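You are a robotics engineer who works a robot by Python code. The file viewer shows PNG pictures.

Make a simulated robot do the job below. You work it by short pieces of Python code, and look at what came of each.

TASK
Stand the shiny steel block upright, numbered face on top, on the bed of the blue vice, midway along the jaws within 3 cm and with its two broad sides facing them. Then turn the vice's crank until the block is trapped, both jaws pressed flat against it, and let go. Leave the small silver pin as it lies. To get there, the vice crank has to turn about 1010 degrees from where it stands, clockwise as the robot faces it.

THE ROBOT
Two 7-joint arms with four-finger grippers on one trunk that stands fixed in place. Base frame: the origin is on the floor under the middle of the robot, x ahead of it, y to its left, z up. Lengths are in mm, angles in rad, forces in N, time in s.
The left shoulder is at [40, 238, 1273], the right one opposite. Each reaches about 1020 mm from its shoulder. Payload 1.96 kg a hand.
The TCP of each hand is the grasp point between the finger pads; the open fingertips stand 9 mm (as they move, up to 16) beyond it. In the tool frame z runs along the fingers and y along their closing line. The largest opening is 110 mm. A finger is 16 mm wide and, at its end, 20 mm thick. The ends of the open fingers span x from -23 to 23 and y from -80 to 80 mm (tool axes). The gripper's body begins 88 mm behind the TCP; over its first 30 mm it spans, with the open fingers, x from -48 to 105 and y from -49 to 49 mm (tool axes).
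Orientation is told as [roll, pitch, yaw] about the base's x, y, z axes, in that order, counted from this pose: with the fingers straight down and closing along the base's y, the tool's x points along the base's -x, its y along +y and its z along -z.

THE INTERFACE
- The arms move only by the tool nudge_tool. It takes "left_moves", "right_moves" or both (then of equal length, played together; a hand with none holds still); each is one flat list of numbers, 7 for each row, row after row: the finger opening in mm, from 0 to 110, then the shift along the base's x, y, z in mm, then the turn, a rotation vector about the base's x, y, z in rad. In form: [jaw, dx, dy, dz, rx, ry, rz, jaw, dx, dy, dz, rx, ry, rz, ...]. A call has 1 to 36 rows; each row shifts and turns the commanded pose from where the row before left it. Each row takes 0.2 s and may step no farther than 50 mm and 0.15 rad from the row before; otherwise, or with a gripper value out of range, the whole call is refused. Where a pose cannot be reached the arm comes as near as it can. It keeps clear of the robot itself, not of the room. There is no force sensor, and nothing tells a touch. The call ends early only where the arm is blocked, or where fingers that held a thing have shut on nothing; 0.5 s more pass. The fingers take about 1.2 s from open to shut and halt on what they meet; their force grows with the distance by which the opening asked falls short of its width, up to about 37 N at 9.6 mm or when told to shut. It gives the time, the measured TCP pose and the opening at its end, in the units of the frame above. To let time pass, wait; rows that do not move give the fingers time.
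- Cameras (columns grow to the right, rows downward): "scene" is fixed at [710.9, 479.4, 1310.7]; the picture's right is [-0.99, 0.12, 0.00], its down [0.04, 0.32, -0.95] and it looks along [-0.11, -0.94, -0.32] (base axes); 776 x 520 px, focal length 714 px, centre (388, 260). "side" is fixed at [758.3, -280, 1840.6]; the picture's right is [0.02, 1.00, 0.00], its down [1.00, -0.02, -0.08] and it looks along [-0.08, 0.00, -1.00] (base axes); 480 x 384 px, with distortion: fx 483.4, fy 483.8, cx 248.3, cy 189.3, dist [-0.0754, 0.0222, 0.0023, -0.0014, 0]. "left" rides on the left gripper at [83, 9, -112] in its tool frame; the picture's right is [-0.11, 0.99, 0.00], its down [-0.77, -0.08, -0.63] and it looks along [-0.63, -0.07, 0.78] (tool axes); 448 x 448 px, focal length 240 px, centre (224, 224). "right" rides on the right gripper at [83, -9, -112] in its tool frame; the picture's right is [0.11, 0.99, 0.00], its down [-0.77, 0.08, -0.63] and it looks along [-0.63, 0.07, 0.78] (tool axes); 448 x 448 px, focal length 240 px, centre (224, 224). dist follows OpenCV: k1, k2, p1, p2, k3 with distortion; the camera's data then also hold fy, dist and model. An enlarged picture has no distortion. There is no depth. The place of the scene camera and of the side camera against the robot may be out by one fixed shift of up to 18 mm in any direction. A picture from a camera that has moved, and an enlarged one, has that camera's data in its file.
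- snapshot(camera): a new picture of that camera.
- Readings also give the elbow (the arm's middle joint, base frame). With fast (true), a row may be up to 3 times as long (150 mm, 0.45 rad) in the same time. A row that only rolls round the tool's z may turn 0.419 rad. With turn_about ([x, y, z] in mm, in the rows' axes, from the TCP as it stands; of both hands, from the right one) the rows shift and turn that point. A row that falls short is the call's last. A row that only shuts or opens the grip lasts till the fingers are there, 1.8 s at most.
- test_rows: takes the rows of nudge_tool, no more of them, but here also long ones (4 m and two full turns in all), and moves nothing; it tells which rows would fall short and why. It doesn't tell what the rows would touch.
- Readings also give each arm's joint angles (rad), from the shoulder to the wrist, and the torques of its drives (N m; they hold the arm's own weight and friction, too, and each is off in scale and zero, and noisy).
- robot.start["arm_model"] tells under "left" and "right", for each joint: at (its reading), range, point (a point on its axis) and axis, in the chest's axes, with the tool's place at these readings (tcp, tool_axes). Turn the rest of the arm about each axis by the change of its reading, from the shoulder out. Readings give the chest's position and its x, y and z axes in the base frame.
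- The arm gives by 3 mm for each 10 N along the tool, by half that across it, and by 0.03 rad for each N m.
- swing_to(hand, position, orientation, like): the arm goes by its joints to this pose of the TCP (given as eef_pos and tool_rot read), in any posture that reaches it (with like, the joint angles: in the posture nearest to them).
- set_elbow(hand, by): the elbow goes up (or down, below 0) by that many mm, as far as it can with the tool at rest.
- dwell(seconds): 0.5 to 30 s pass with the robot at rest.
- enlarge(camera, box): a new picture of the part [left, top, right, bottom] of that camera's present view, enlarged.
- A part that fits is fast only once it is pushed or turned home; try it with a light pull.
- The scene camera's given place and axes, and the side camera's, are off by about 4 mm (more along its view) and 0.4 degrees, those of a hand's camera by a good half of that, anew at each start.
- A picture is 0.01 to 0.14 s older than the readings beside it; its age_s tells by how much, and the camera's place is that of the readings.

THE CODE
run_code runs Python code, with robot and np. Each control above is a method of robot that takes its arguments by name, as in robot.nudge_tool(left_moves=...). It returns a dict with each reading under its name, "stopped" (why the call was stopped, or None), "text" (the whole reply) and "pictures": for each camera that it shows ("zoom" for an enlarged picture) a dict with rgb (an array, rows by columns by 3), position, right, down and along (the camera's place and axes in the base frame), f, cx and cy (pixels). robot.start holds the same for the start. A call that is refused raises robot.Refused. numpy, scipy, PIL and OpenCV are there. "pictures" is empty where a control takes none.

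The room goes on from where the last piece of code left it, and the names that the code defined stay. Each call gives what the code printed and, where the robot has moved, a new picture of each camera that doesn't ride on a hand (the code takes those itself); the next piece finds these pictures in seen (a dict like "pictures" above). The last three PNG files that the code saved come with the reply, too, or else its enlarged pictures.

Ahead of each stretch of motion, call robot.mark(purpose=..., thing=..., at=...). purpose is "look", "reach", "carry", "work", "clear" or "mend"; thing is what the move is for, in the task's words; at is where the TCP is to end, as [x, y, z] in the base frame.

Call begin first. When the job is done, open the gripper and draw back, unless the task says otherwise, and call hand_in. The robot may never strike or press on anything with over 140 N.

Request:
begin()

```text
The code runs in /workdir/runs/start0.
clock: 0.0
left_eef_pos: [713.5, 36.8, 1147.9]
left_tool_rot: [-0.002, 0.0, -0.449]
left_gripper_width: 110.0
left_joint angles: [1.618, 0.169, -1.347, 1.08, 2.314, -2.255, 1.272]
left_joint torques: [36.06, -0.99, 9.92, 0.27, -0.27, -0.19, 0.02]
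left_elbow: [482.4, 283.1, 1304.2]
right_eef_pos: [482.0, -549.2, 1216.3]
right_tool_rot: [0.0, -0.002, -0.448]
right_gripper_width: 110.0
right_joint angles: [1.63, -0.089, 1.176, 1.724, 0.419, 2.553, 0.892]
right_joint torques: [27.55, 0.35, -10.21, -3.22, 0.05, 0.27, -0.03]
right_elbow: [486.0, -229.8, 1311.7]
chest position: [-0.4, -0.5, 1272.4]
chest axes: [[1.0, 0.0, 0.0], [0.0, 1.0, 0.0], [0.0, 0.0, 1.0]]
at 0 s; pictures: scene, side
```

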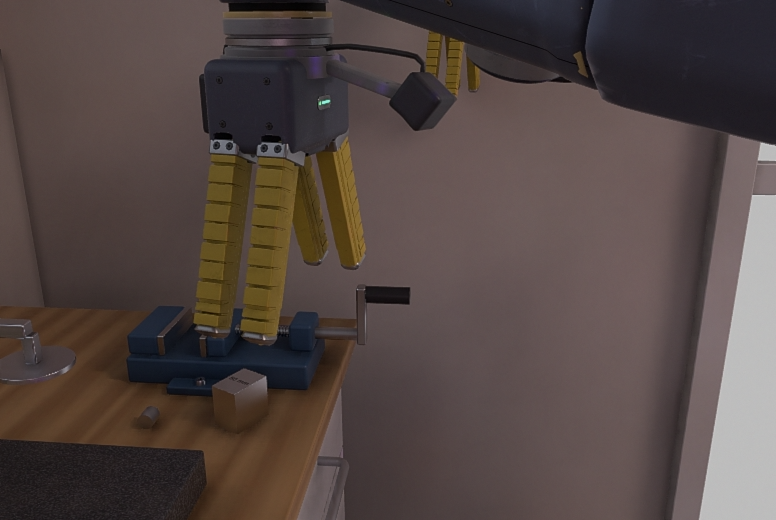

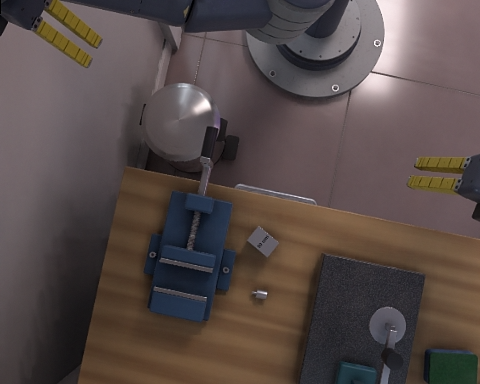

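```python
print(robot.start.keys())
print(robot.start['arm_model'])
for k,v in robot.start['pictures'].items():
    print(k,{a:b for a,b in v.items() if a!='rgb'})
z1=robot.enlarge(camera='side',box=[130,110,310,330])
z2=robot.enlarge(camera='scene',box=[110,260,430,460])
z3=robot.enlarge(camera='side',box=[228,210,308,310])
print(z1['text'])
print({a:b for a,b in z1['pictures']['zoom'].items() if a!='rgb'})
```

```text
dict_keys(['stopped', 'text', 'clock', 'left_eef_pos', 'left_tool_rot', 'left_gripper_width', 'left_joint angles', 'left_joint torques', 'left_elbow', 'right_eef_pos', 'right_tool_rot', 'right_gripper_width', 'right_joint angles', 'right_joint torques', 'right_elbow', 'chest position', 'chest axes', 'pictures', 'arm_model'])
{'left': {'at': [1.61862, 0.16895, -1.34774, 1.08123, 2.31396, -2.25462, 1.27304], 'range': [[-1.15192, 2.96706], [-0.40143, 2.56563], [-2.56563, 2.56563], [0.03491, 2.51327], [-2.86234, 2.86234], [-2.86234, 2.86234], [-3.00197, 3.00197]], 'point': [[40.0, 161.1, 0.0], [40.0, 238.3, 0.0], [170.7, 260.6, 6.3], [480.8, 281.0, 28.4], [572.9, 216.3, 50.8], [712.7, 36.6, 103.2], [712.7, 36.6, 48.2]], 'axis': [[0.0, -1.0, 0.0], [-0.0478, 0.0, 0.9989], [-0.9846, -0.1682, -0.0471], [0.0838, -0.218, -0.9724], [-0.5983, 0.7693, -0.224], [-0.8564, 0.1296, 0.4998], [-0.0004, 0.0003, 1.0]], 'slides': [False, False, False, False, False, False, False], 'tcp': [712.8, 36.5, -124.7], 'tool_axes': [[-0.9014, 0.4331, -0.0005], [0.4331, 0.9014, -0.0001], [0.0004, -0.0003, -1.0]]}, 'right': {'at': [1.62944, -0.08831, 1.17653, 1.72491, 0.4187, 2.55324, 0.89151], 'range': [[-1.15192, 2.96706], [-0.40143, 2.56563], [-2.56563, 2.56563], [0.03491, 2.51327], [-2.86234, 2.86234], [-2.86234, 2.86234], [-3.00197, 3.00197]], 'point': [[40.0, -161.1, 0.0], [40.0, -238.3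, 0.0], [172.0, -226.6, 7.8], [482.0, -229.7, 38.7], [504.4, -332.9, 83.7], [482.3, -548.3, 171.3], [482.3, -548.4, 116.3]], 'axis': [[0.0, -1.0, 0.0], [0.0586, 0.0, -0.9983], [0.9944, 0.0882, 0.0584], [0.0879, -0.3826, -0.9197], [-0.0946, -0.9223, 0.3747], [0.3713, -0.783, -0.4989], [0.0006, -0.0013, -1.0]], 'slides': [False, False, False, False, False, False, False], 'tcp': [482.5, -548.6, -56.6], 'tool_axes': [[-0.901, 0.4338, -0.0011], [0.4338, 0.901, -0.0009], [0.0006, -0.0013, -1.0]]}}
scene {'position': array([ 710.9,  479.4, 1310.7]), 'right': array([-0.993,  0.118,  0.   ]), 'down': array([ 0.0377,  0.317 , -0.9477]), 'along': array([-0.1118, -0.9411, -0.3193]), 'f': 714.3, 'cx': 388.0, 'cy': 260.0, 'age_s': 0.069}
right {'position': array([ 404.5, -521.1, 1328.3]), 'right': array([ 0.3346,  0.9424, -0.0017]), 'down': array([ 0.7301, -0.2581,  0.6328]), 'along': array([ 0.5958, -0.2129, -0.7743]), 'f': 239.9, 'cx': 224.0, 'cy': 224.0, 'age_s': 0.088}
left {'position': array([ 642.1,   80.7, 1259.9]), 'right': array([ 0.5286,  0.8489, -0.001 ]), 'down': array([ 0.6588, -0.4095,  0.6312]), 'along': array([ 0.5354, -0.3343, -0.7756]), 'f': 239.9, 'cx': 224.0, 'cy': 224.0, 'age_s': 0.088}
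side {'position': array([ 758.3, -280. , 1840.6]), 'right': array([0.0235, 0.9997, 0.    ]), 'down': array([ 0.9967, -0.0235, -0.0781]), 'along': array([-0.0781,  0.0018, -0.9969]), 'f': 483.4, 'cx': 248.3, 'cy': 189.3, 'fy': 483.8, 'dist': array([-0.0754,  0.0222,  0.0023, -0.0014,  0.    ]), 'model': 'radial', 'age_s': 0.096}
1.73 times; it has an f, cx and cy of its own
{'position': array([ 758.3, -280. , 1840.6]), 'right': array([0.0235, 0.9997, 0.    ]), 'down': array([ 0.9967, -0.0235, -0.0781]), 'along': array([-0.0781,  0.0018, -0.9969]), 'f': 838.2, 'cx': 289.3, 'cy': 138.4, 'age_s': 0.096}
at 0 s; pictures: 002_zoom.png, 003_zoom.png, 004_zoom.png
```

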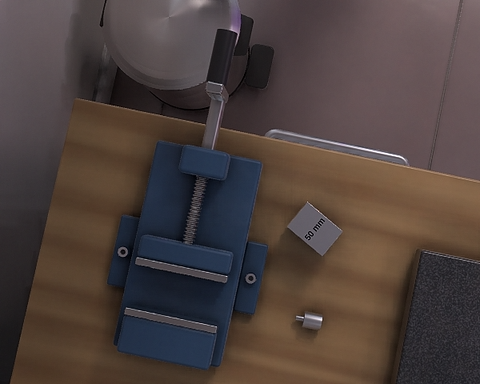

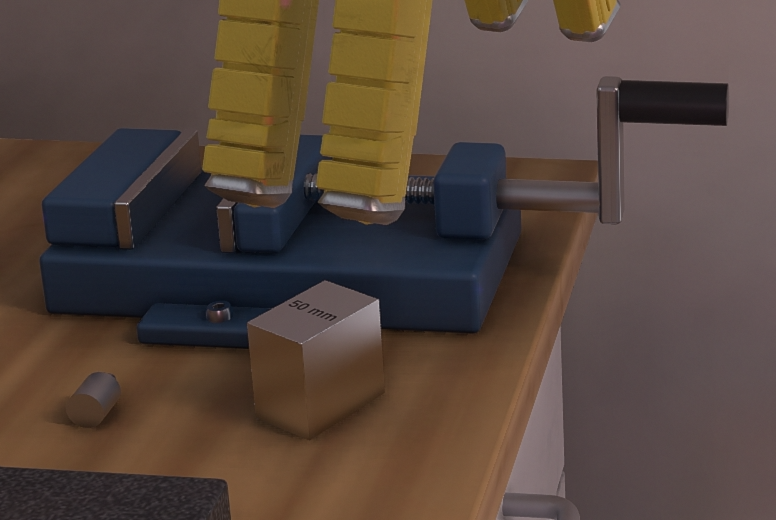

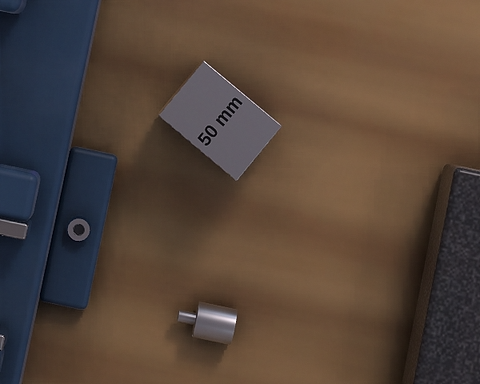

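```python
from PIL import Image
import cv2
def save(p,name,scale=1):
    im=Image.fromarray(p['rgb'] if isinstance(p,dict) else p)
    if scale!=1: im=im.resize((int(im.width*scale),int(im.height*scale)),Image.LANCZOS)
    im.save(name)
def ray(p,u,v):
    if 'dist' in p:
        K=np.array([[p['f'],0,p['cx']],[0,p['fy'],p['cy']],[0,0,1]])
        x,y=cv2.undistortPoints(np.array([[[u,v]]],float),K,np.array(p['dist'])).ravel()
    else:
        x=(u-p['cx'])/p['f'];y=(v-p['cy'])/p['f']
    d=x*np.array(p['right'])+y*np.array(p['down'])+np.array(p['along'])
    return np.array(p['position'],float),d/np.linalg.norm(d)
def atz(p,u,v,z):
    o,d=ray(p,u,v);return o+d*(z-o[2])/d[2]
def tri(*rs):
    A=np.zeros((3,3));b=np.zeros(3)
    for o,d in rs:
        M=np.eye(3)-np.outer(d,d);A+=M;b+=M@o
    x=np.linalg.solve(A,b)
    return x,[round(float(np.linalg.norm((np.eye(3)-np.outer(d,d))@(x-o))),1) for o,d in rs]
def proj(p,X):
    X=np.array(X,float)-np.array(p['position'])
    z=X@np.array(p['along'])
    return np.array([p['cx']+p['f']*(X@np.array(p['right']))/z,p['cy']+p['f']*(X@np.array(p['down']))/z])
def zoom(cam,box): return robot.enlarge(camera=cam,box=box)['pictures']['zoom']
np.set_printoptions(precision=3,suppress=True)
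Sblock=zoom('side',[223,210,303,274])
Cblock=zoom('scene',[176,358,306,445])
save(Sblock,'a.png',2);save(Cblock,'b.png',1.5)
hs=np.hstack([robot.start['pictures']['left']['rgb'],robot.start['pictures']['right']['rgb']])
save(hs,'c.png',1.5)
```

```text
at 0 s; pictures: a.png, b.png, c.png
```

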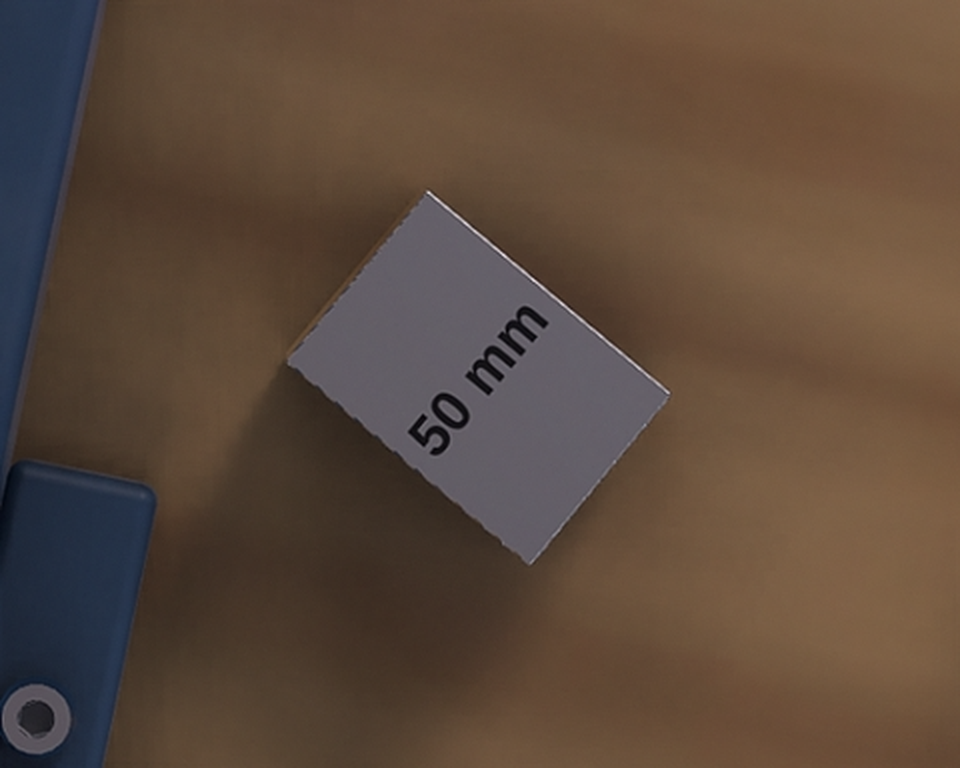

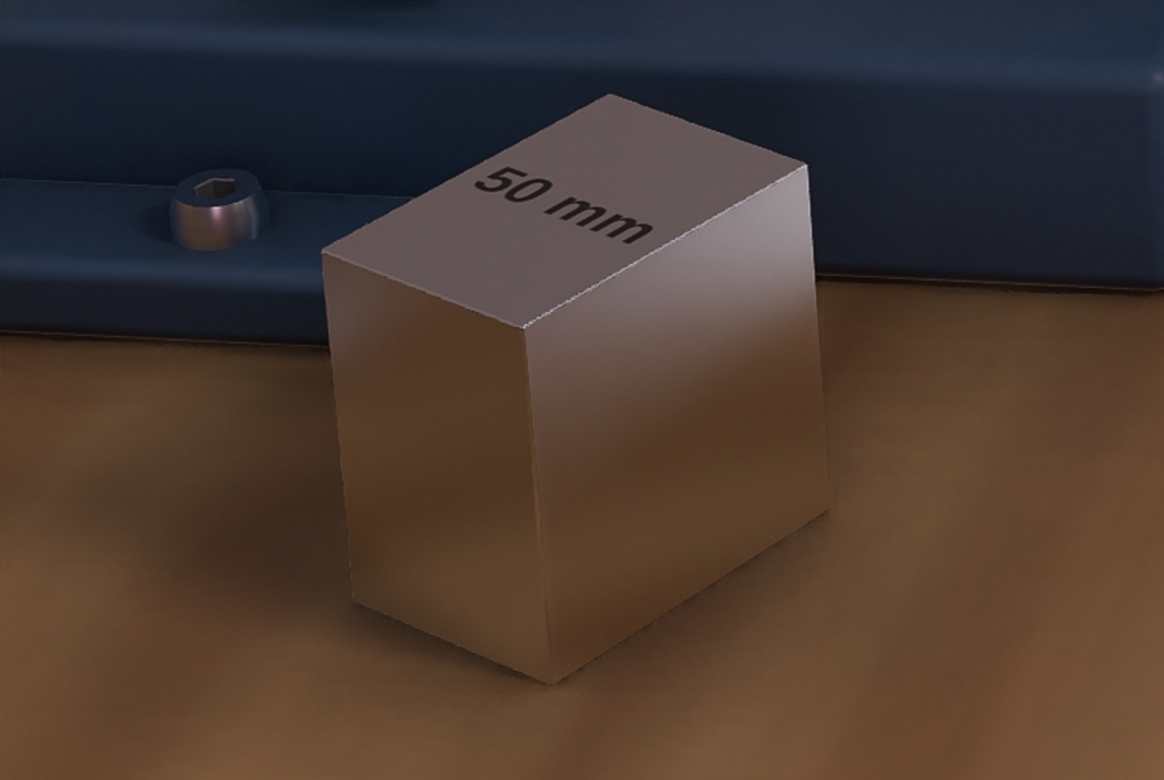

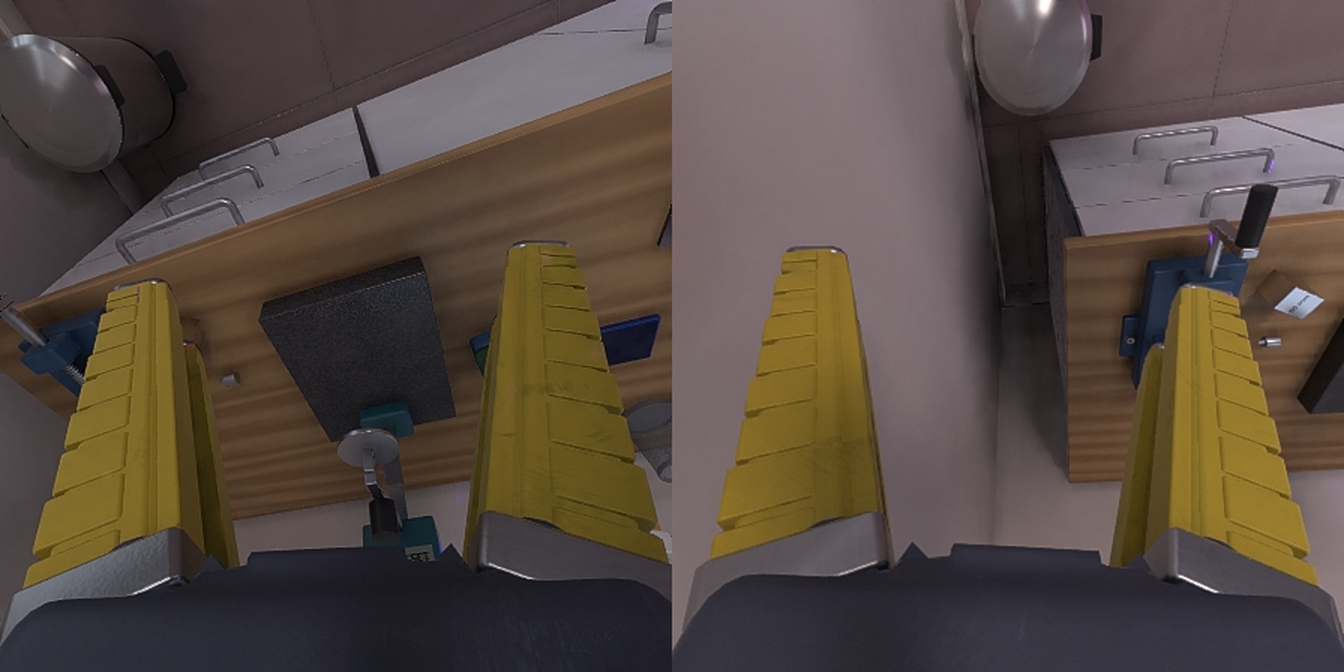

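```python
sp={'A':(428,191),'B':(670,394),'C':(530,565),'D':(287,361)}
cp={'A':(611,94),'B':(808,164),'C':(524,328),'D':(322,251)}
# correspondences: scene right = -x ; far = -y
for name,mp in {'1':dict(A='A',B='B',C='C',D='D'),'2':dict(A='B',B='C',C='D',D='A')}.items():
    print(name)
    for k,v in mp.items():
        print(k,tri(ray(Sblock,*(np.array(sp[k])/2)),ray(Cblock,*(np.array(cp[v])/1.5))))
Rblock=zoom('right',[373,160,448,235])
Rcrank=zoom('right',[310,110,420,220])
save(Rblock,'a.png',2);save(Rcrank,'b.png',2)
Lv=zoom('left',[0,180,100,280]);save(Lv,'c.png',2)
```

```text
1
A (array([ 771.351, -259.059,  938.38 ]), [15.0, 15.0])
B (array([ 774.333, -224.977,  944.167]), [14.2, 14.2])
C (array([ 806.983, -246.085,  912.561]), [9.1, 9.1])
D (array([ 804.71 , -280.213,  907.606]), [21.9, 21.9])
2
A (array([ 759.493, -260.098,  925.851]), [3.1, 3.1])
B (array([ 792.067, -222.754,  925.237]), [3.0, 3.0])
C (array([ 818.396, -245.401,  925.076]), [3.1, 3.1])
D (array([ 785.689, -282.878,  925.637]), [3.2, 3.2])
at 0 s; pictures: a.png, b.png, c.png
```

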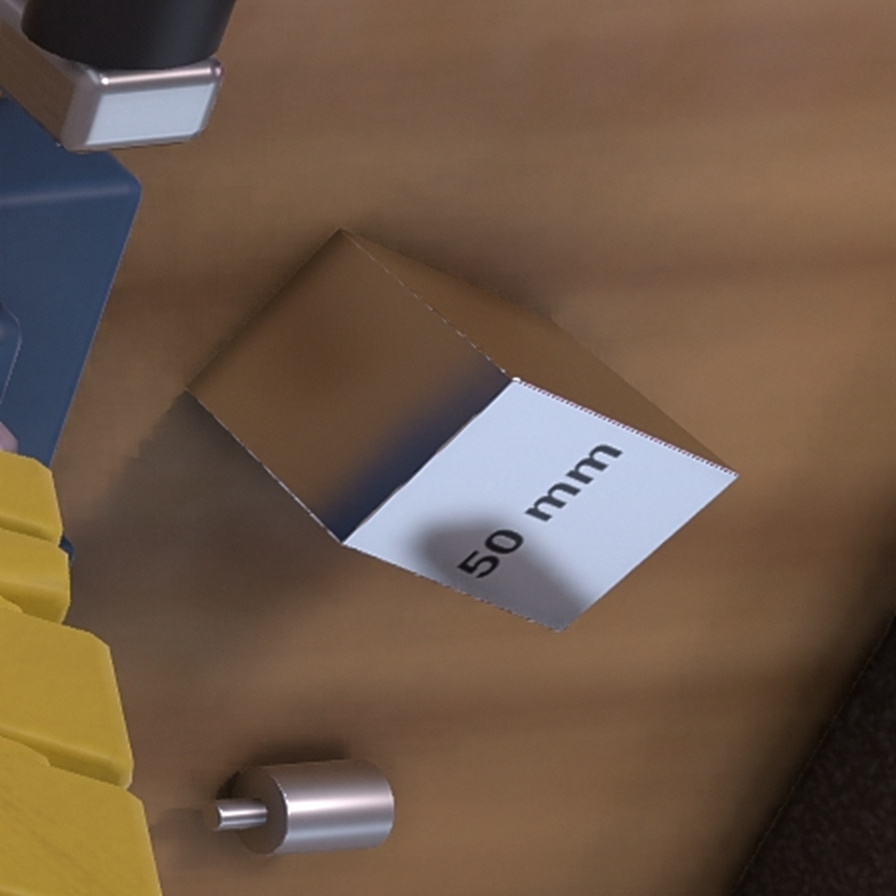

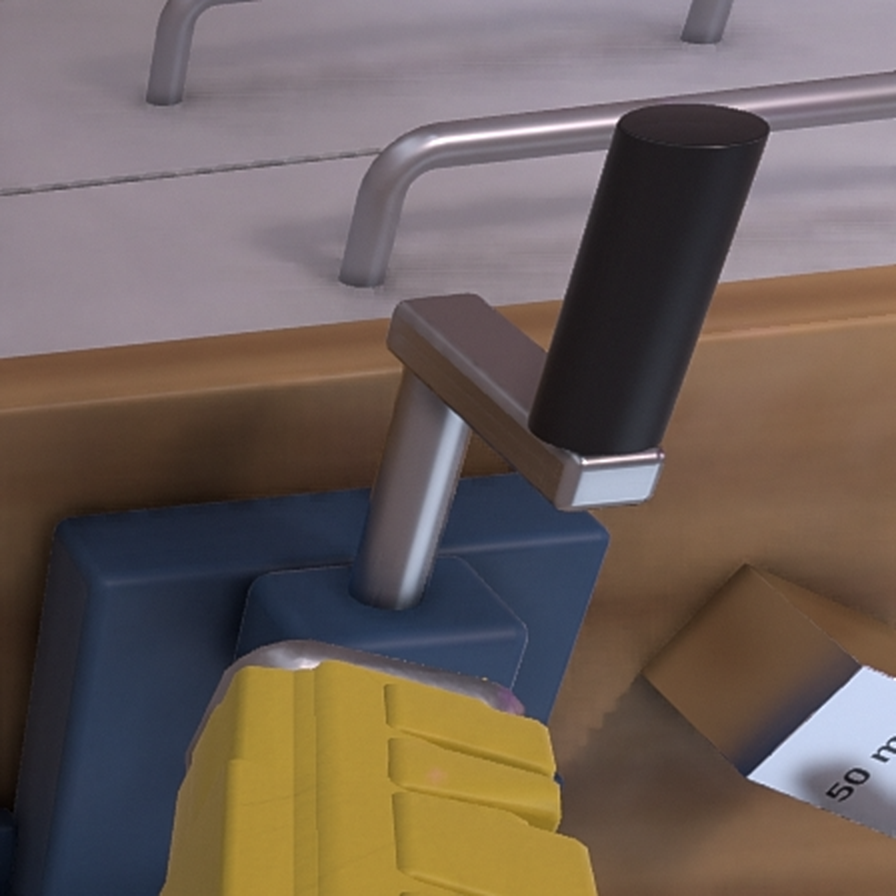

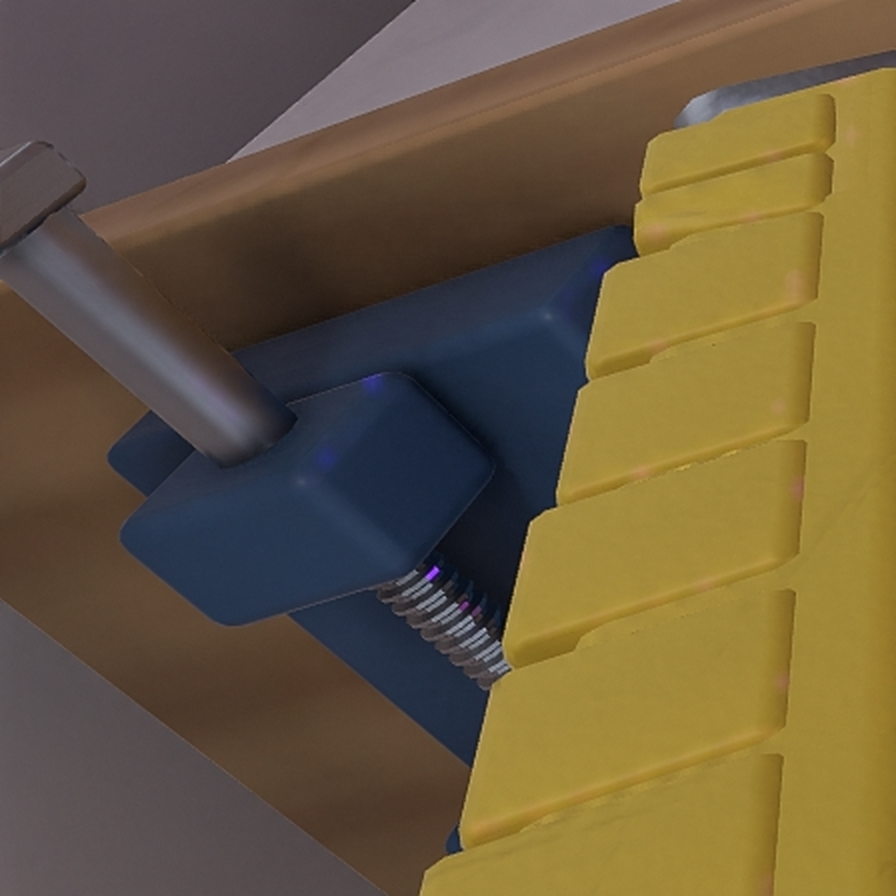

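```python
Sjaw=zoom('side',[135,240,245,328])
Scr=zoom('side',[150,120,270,216])
Cjaw=zoom('scene',[115,295,265,395])
save(Sjaw,'a.png',2.5);save(Scr,'b.png',2.5);save(Cjaw,'c.png',1.5)
```

```text
at 0 s; pictures: a.png, b.png, c.png
```

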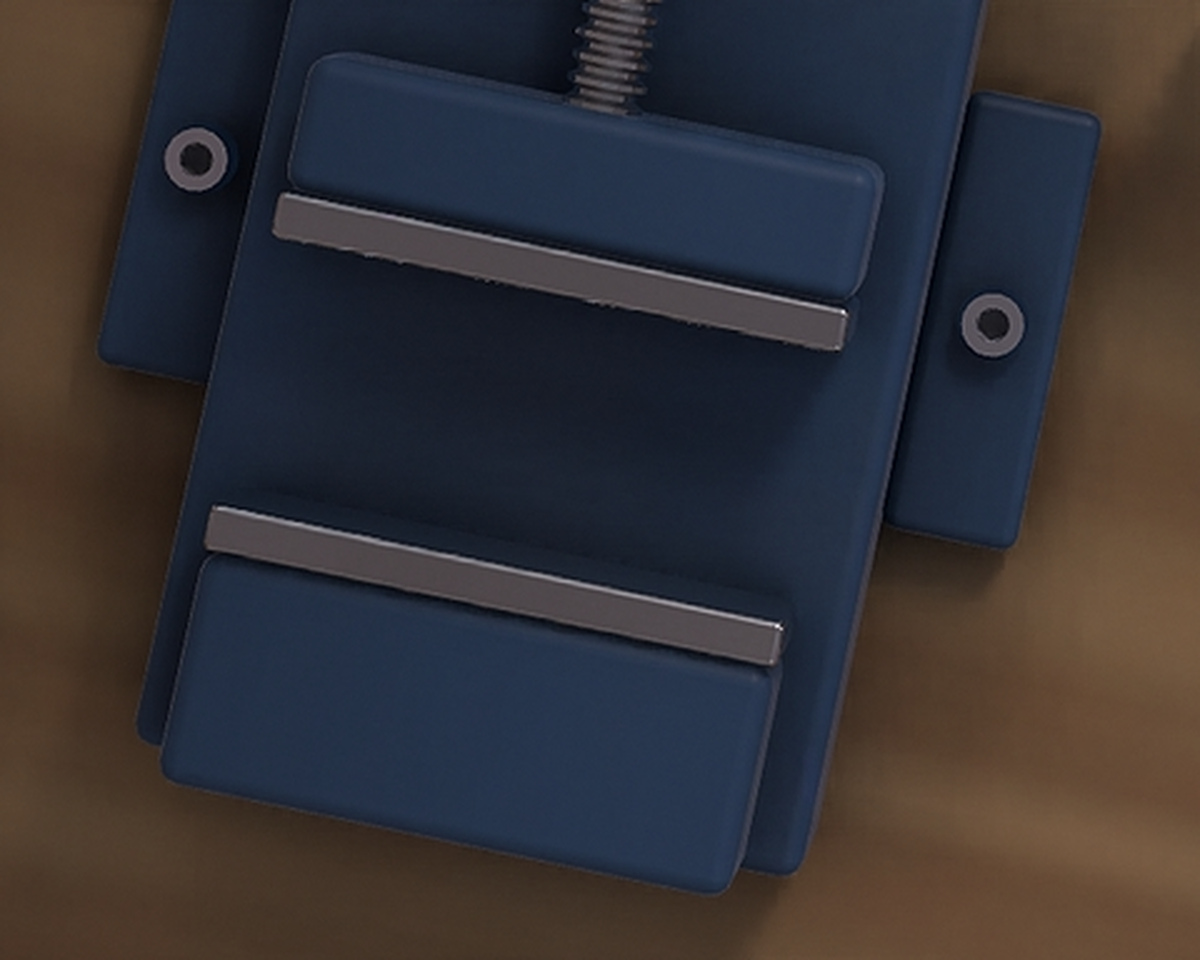

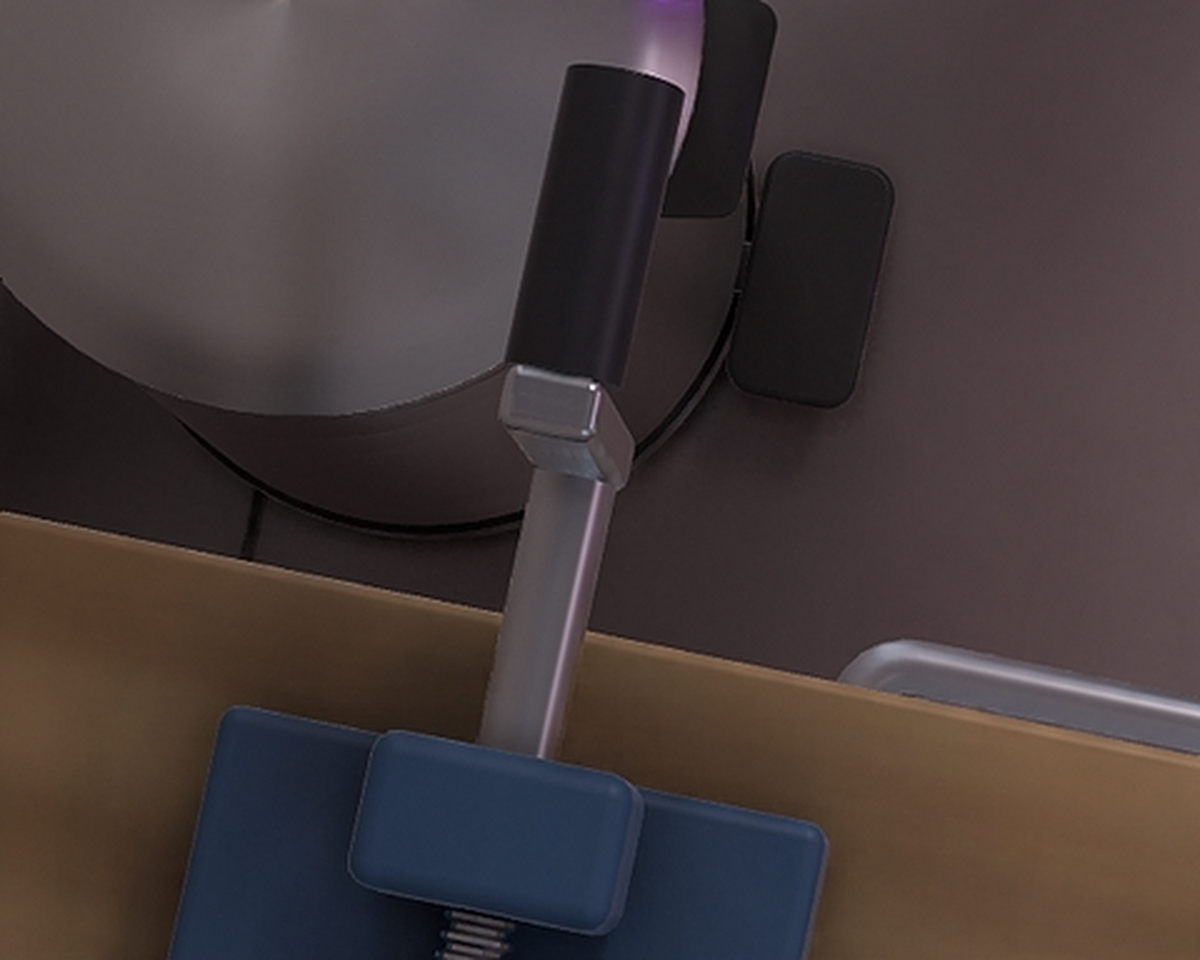

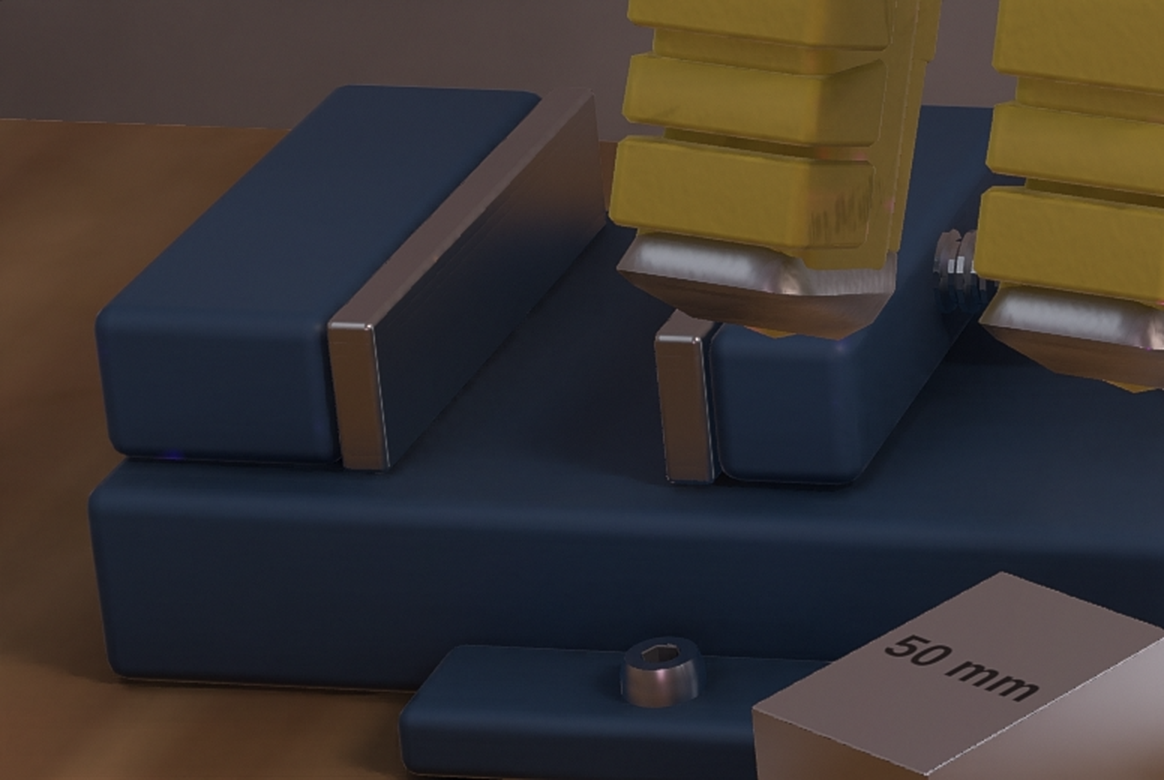

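```python
Ccr=zoom('scene',[275,270,425,370])
Sfl=zoom('side',[390,140,480,212])
Sfr=zoom('side',[20,0,130,88])
save(Ccr,'a.png',1.5);save(Sfl,'b.png',2);save(Sfr,'c.png',2)
```

```text
at 0 s; pictures: a.png, b.png, c.png
```

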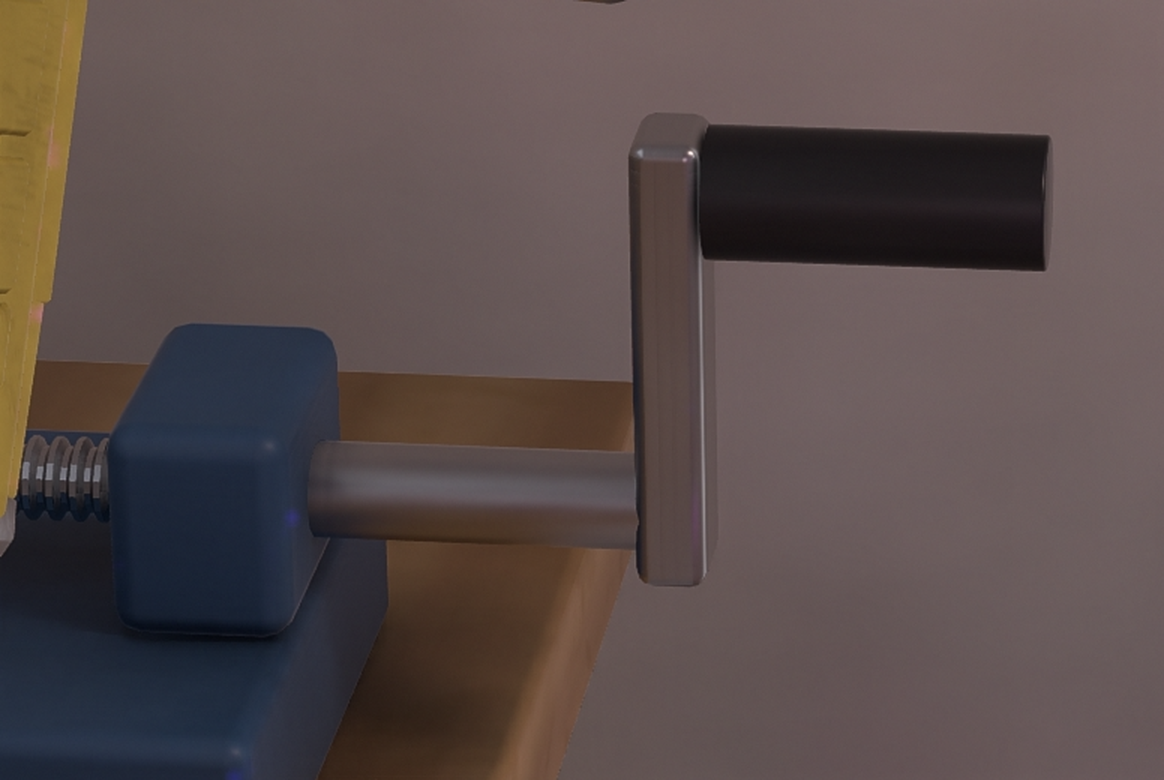

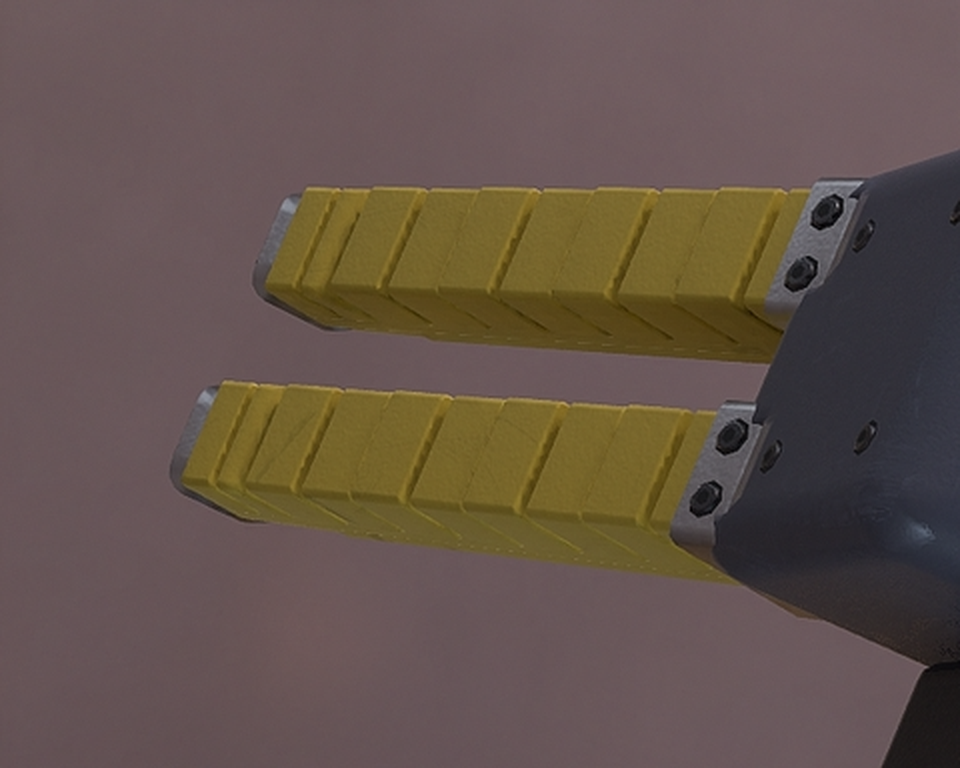

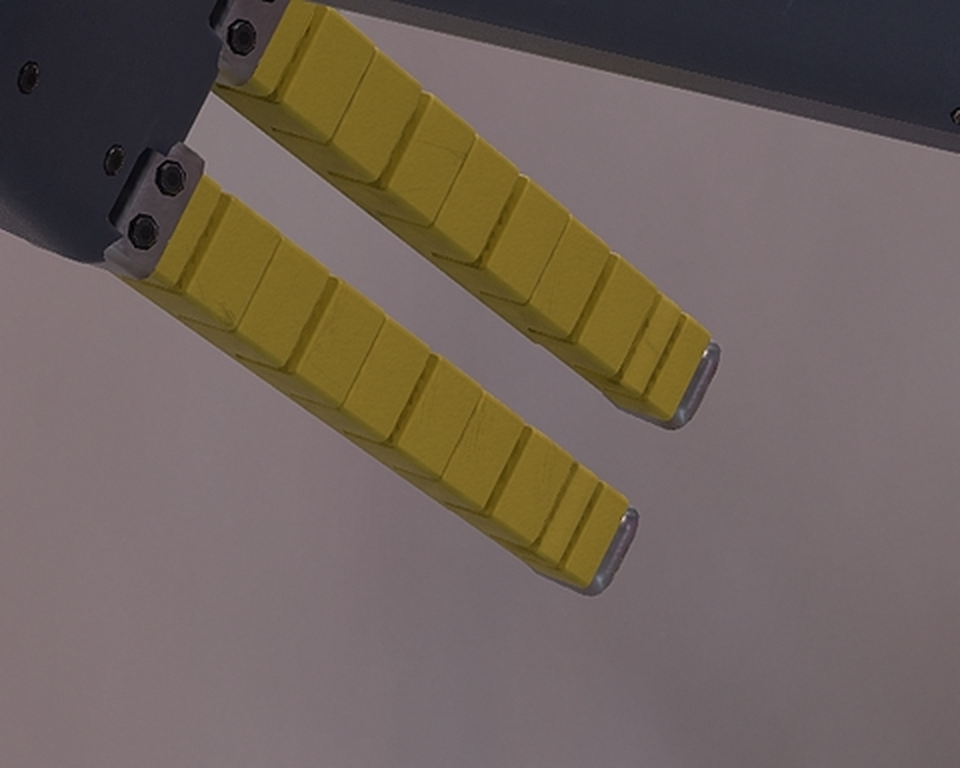

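```python
from scipy.optimize import least_squares
from scipy.spatial.transform import Rotation as Rot
obs=[] # (point, camgroup, pic, u, v)
def add(name,g,p,uv,s): obs.append((name,g,p,(uv[0]+.5)/s-.5+0.5*0,(uv[1]+.5)/s-.5))
for k,uv in sp.items(): add('b'+k,'side',Sblock,uv,2)
for k,v in dict(A='B',B='C',C='D',D='A').items(): add('b'+k,'scene',Cblock,cp[v],1.5)
for k,uv in dict(A=(515,378),B=(739,474),C=(564,631),D=(342,544)).items(): add('b'+k,'right',Rblock,uv,2)
add('bA0','right',Rblock,(342,229),2);add('bA0','scene',Cblock,(830,511),1.5)
add('bolt','side',Sjaw,(993,325),2.5);add('bolt','scene',Cjaw,(661,653),1.5)
add('fixL','side',Sjaw,(783,623),2.5);add('fixL','scene',Cjaw,(375,324),1.5)
add('fixR','side',Sjaw,(213,505),2.5);add('fixR','scene',Cjaw,(594,89),1.5)
add('movL','side',Sjaw,(842,352),2.5);add('movL','scene',Cjaw,(655,336),1.5)
add('armtop','side',Scr,(552,402),2.5);add('armtop','scene',Ccr,(668,132),1.5);add('armtop','right',Rcrank,(615,481),2)
add('hend','side',Scr,(626,80),2.5);add('hend','scene',Ccr,(1048,203),1.5);add('hend','right',Rcrank,(693,126),2)
names=sorted(set(o[0] for o in obs))
for n in names:
    print(n,tri(*[ray(o[2],o[3],o[4]) for o in obs if o[0]==n]))
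for n in ['bA','bB','bC','bD','armtop','hend']:
    print(n,'fixed only',tri(*[ray(o[2],o[3],o[4]) for o in obs if o[0]==n and o[1]!='right']))
Cfl=zoom('scene',[130,120,450,355]);save(Cfl,'a.png',1.5)
Cfr=zoom('scene',[390,15,520,102]);save(Cfr,'b.png',1.5)
Lb=zoom('left',[120,160,320,310]);save(Lb,'c.png',2)
```

```text
armtop (array([ 641.568, -350.714,  996.29 ]), [4.1, 4.6, 3.2])
bA (array([ 759.015, -257.06 ,  928.859]), [4.3, 3.6, 2.9])
bA0 (array([ 761.156, -253.11 ,  878.965]), [1.1, 1.1])
bB (array([ 791.519, -219.695,  928.684]), [4.5, 3.4, 3.0])
bC (array([ 817.767, -242.131,  928.682]), [4.7, 3.5, 3.1])
bD (array([ 785.243, -279.785,  928.762]), [4.5, 3.6, 2.8])
bolt (array([ 843.55 , -324.888,  893.385]), [3.4, 3.4])
fixL (array([ 889.253, -359.572,  936.707]), [3.4, 3.4])
fixR (array([ 867.697, -456.648,  936.798]), [4.0, 4.0])
hend (array([ 582.026, -337.615,  986.702]), [3.7, 4.5, 3.1])
movL (array([ 843.818, -348.726,  937.216]), [3.5, 3.5])
bA fixed only (array([ 759.469, -260.171,  925.853]), [3.2, 3.2])
bB fixed only (array([ 792.044, -222.825,  925.235]), [3.0, 3.0])
bC fixed only (array([ 818.375, -245.47 ,  925.076]), [3.2, 3.2])
bD fixed only (array([ 785.667, -282.949,  925.64 ]), [3.2, 3.2])
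armtop fixed only (array([ 642.108, -353.745,  994.637]), [3.8, 3.8])
hend fixed only (array([ 582.406, -340.447,  984.909]), [3.5, 3.5])
at 0 s; pictures: a.png, b.png, c.png
```

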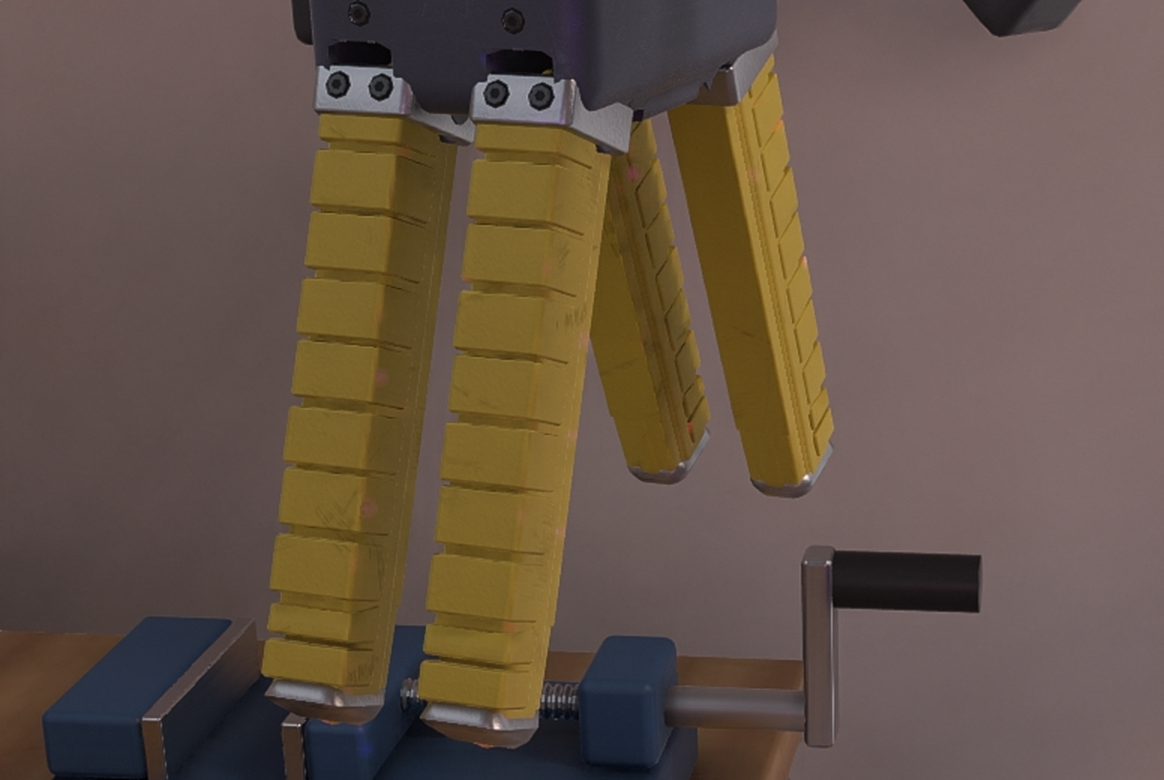

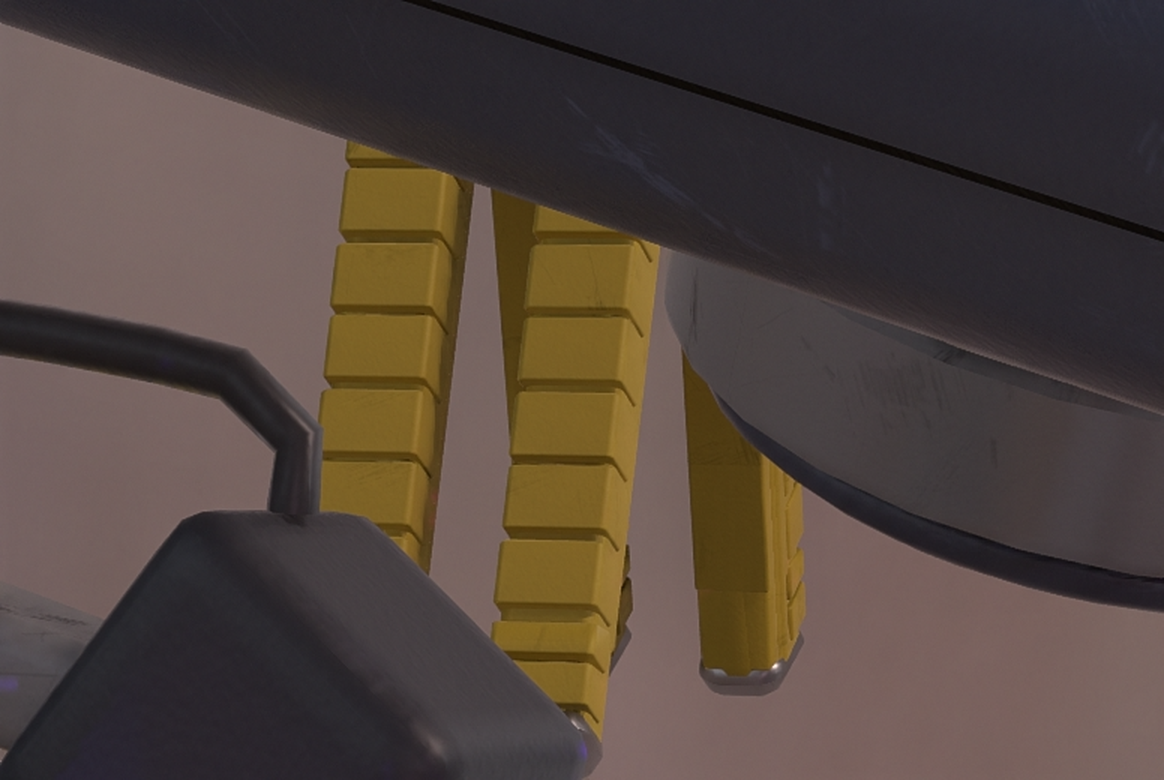

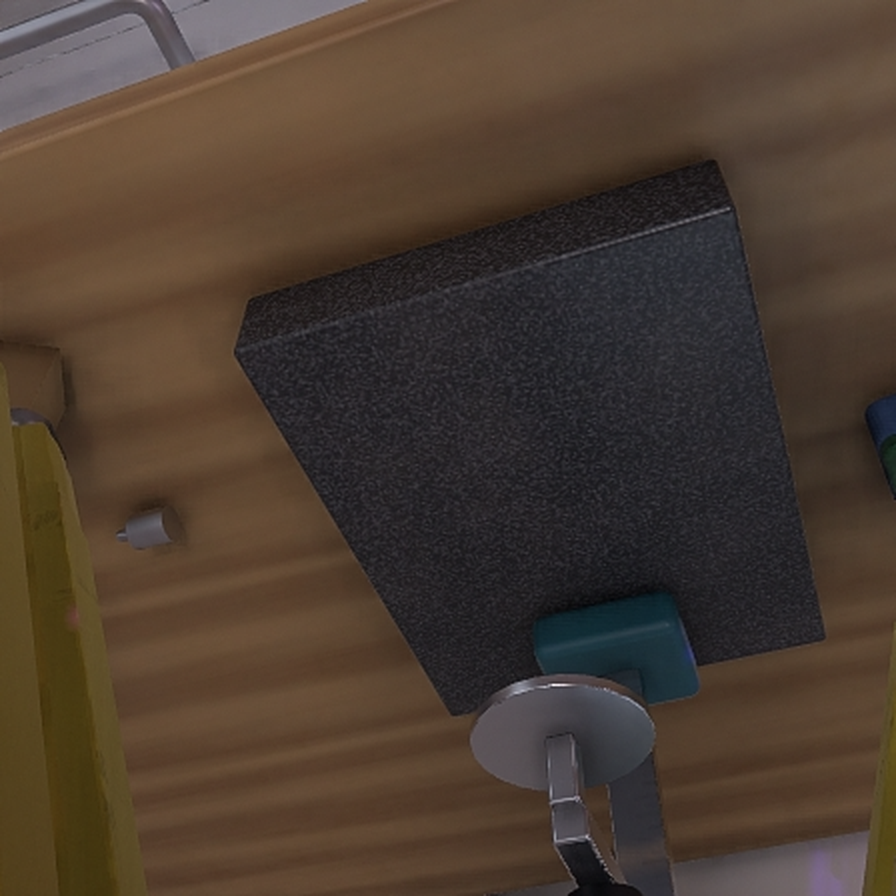

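```python
Sg=zoom('side',[240,230,432,384]);save(Sg,'a.png',2.5)
Cg=zoom('scene',[100,400,280,520]);save(Cg,'b.png',1.5)
Rg=zoom('right',[250,140,448,338]);save(Rg,'c.png',2.5)
```

```text
at 0 s; pictures: a.png, b.png, c.png
```

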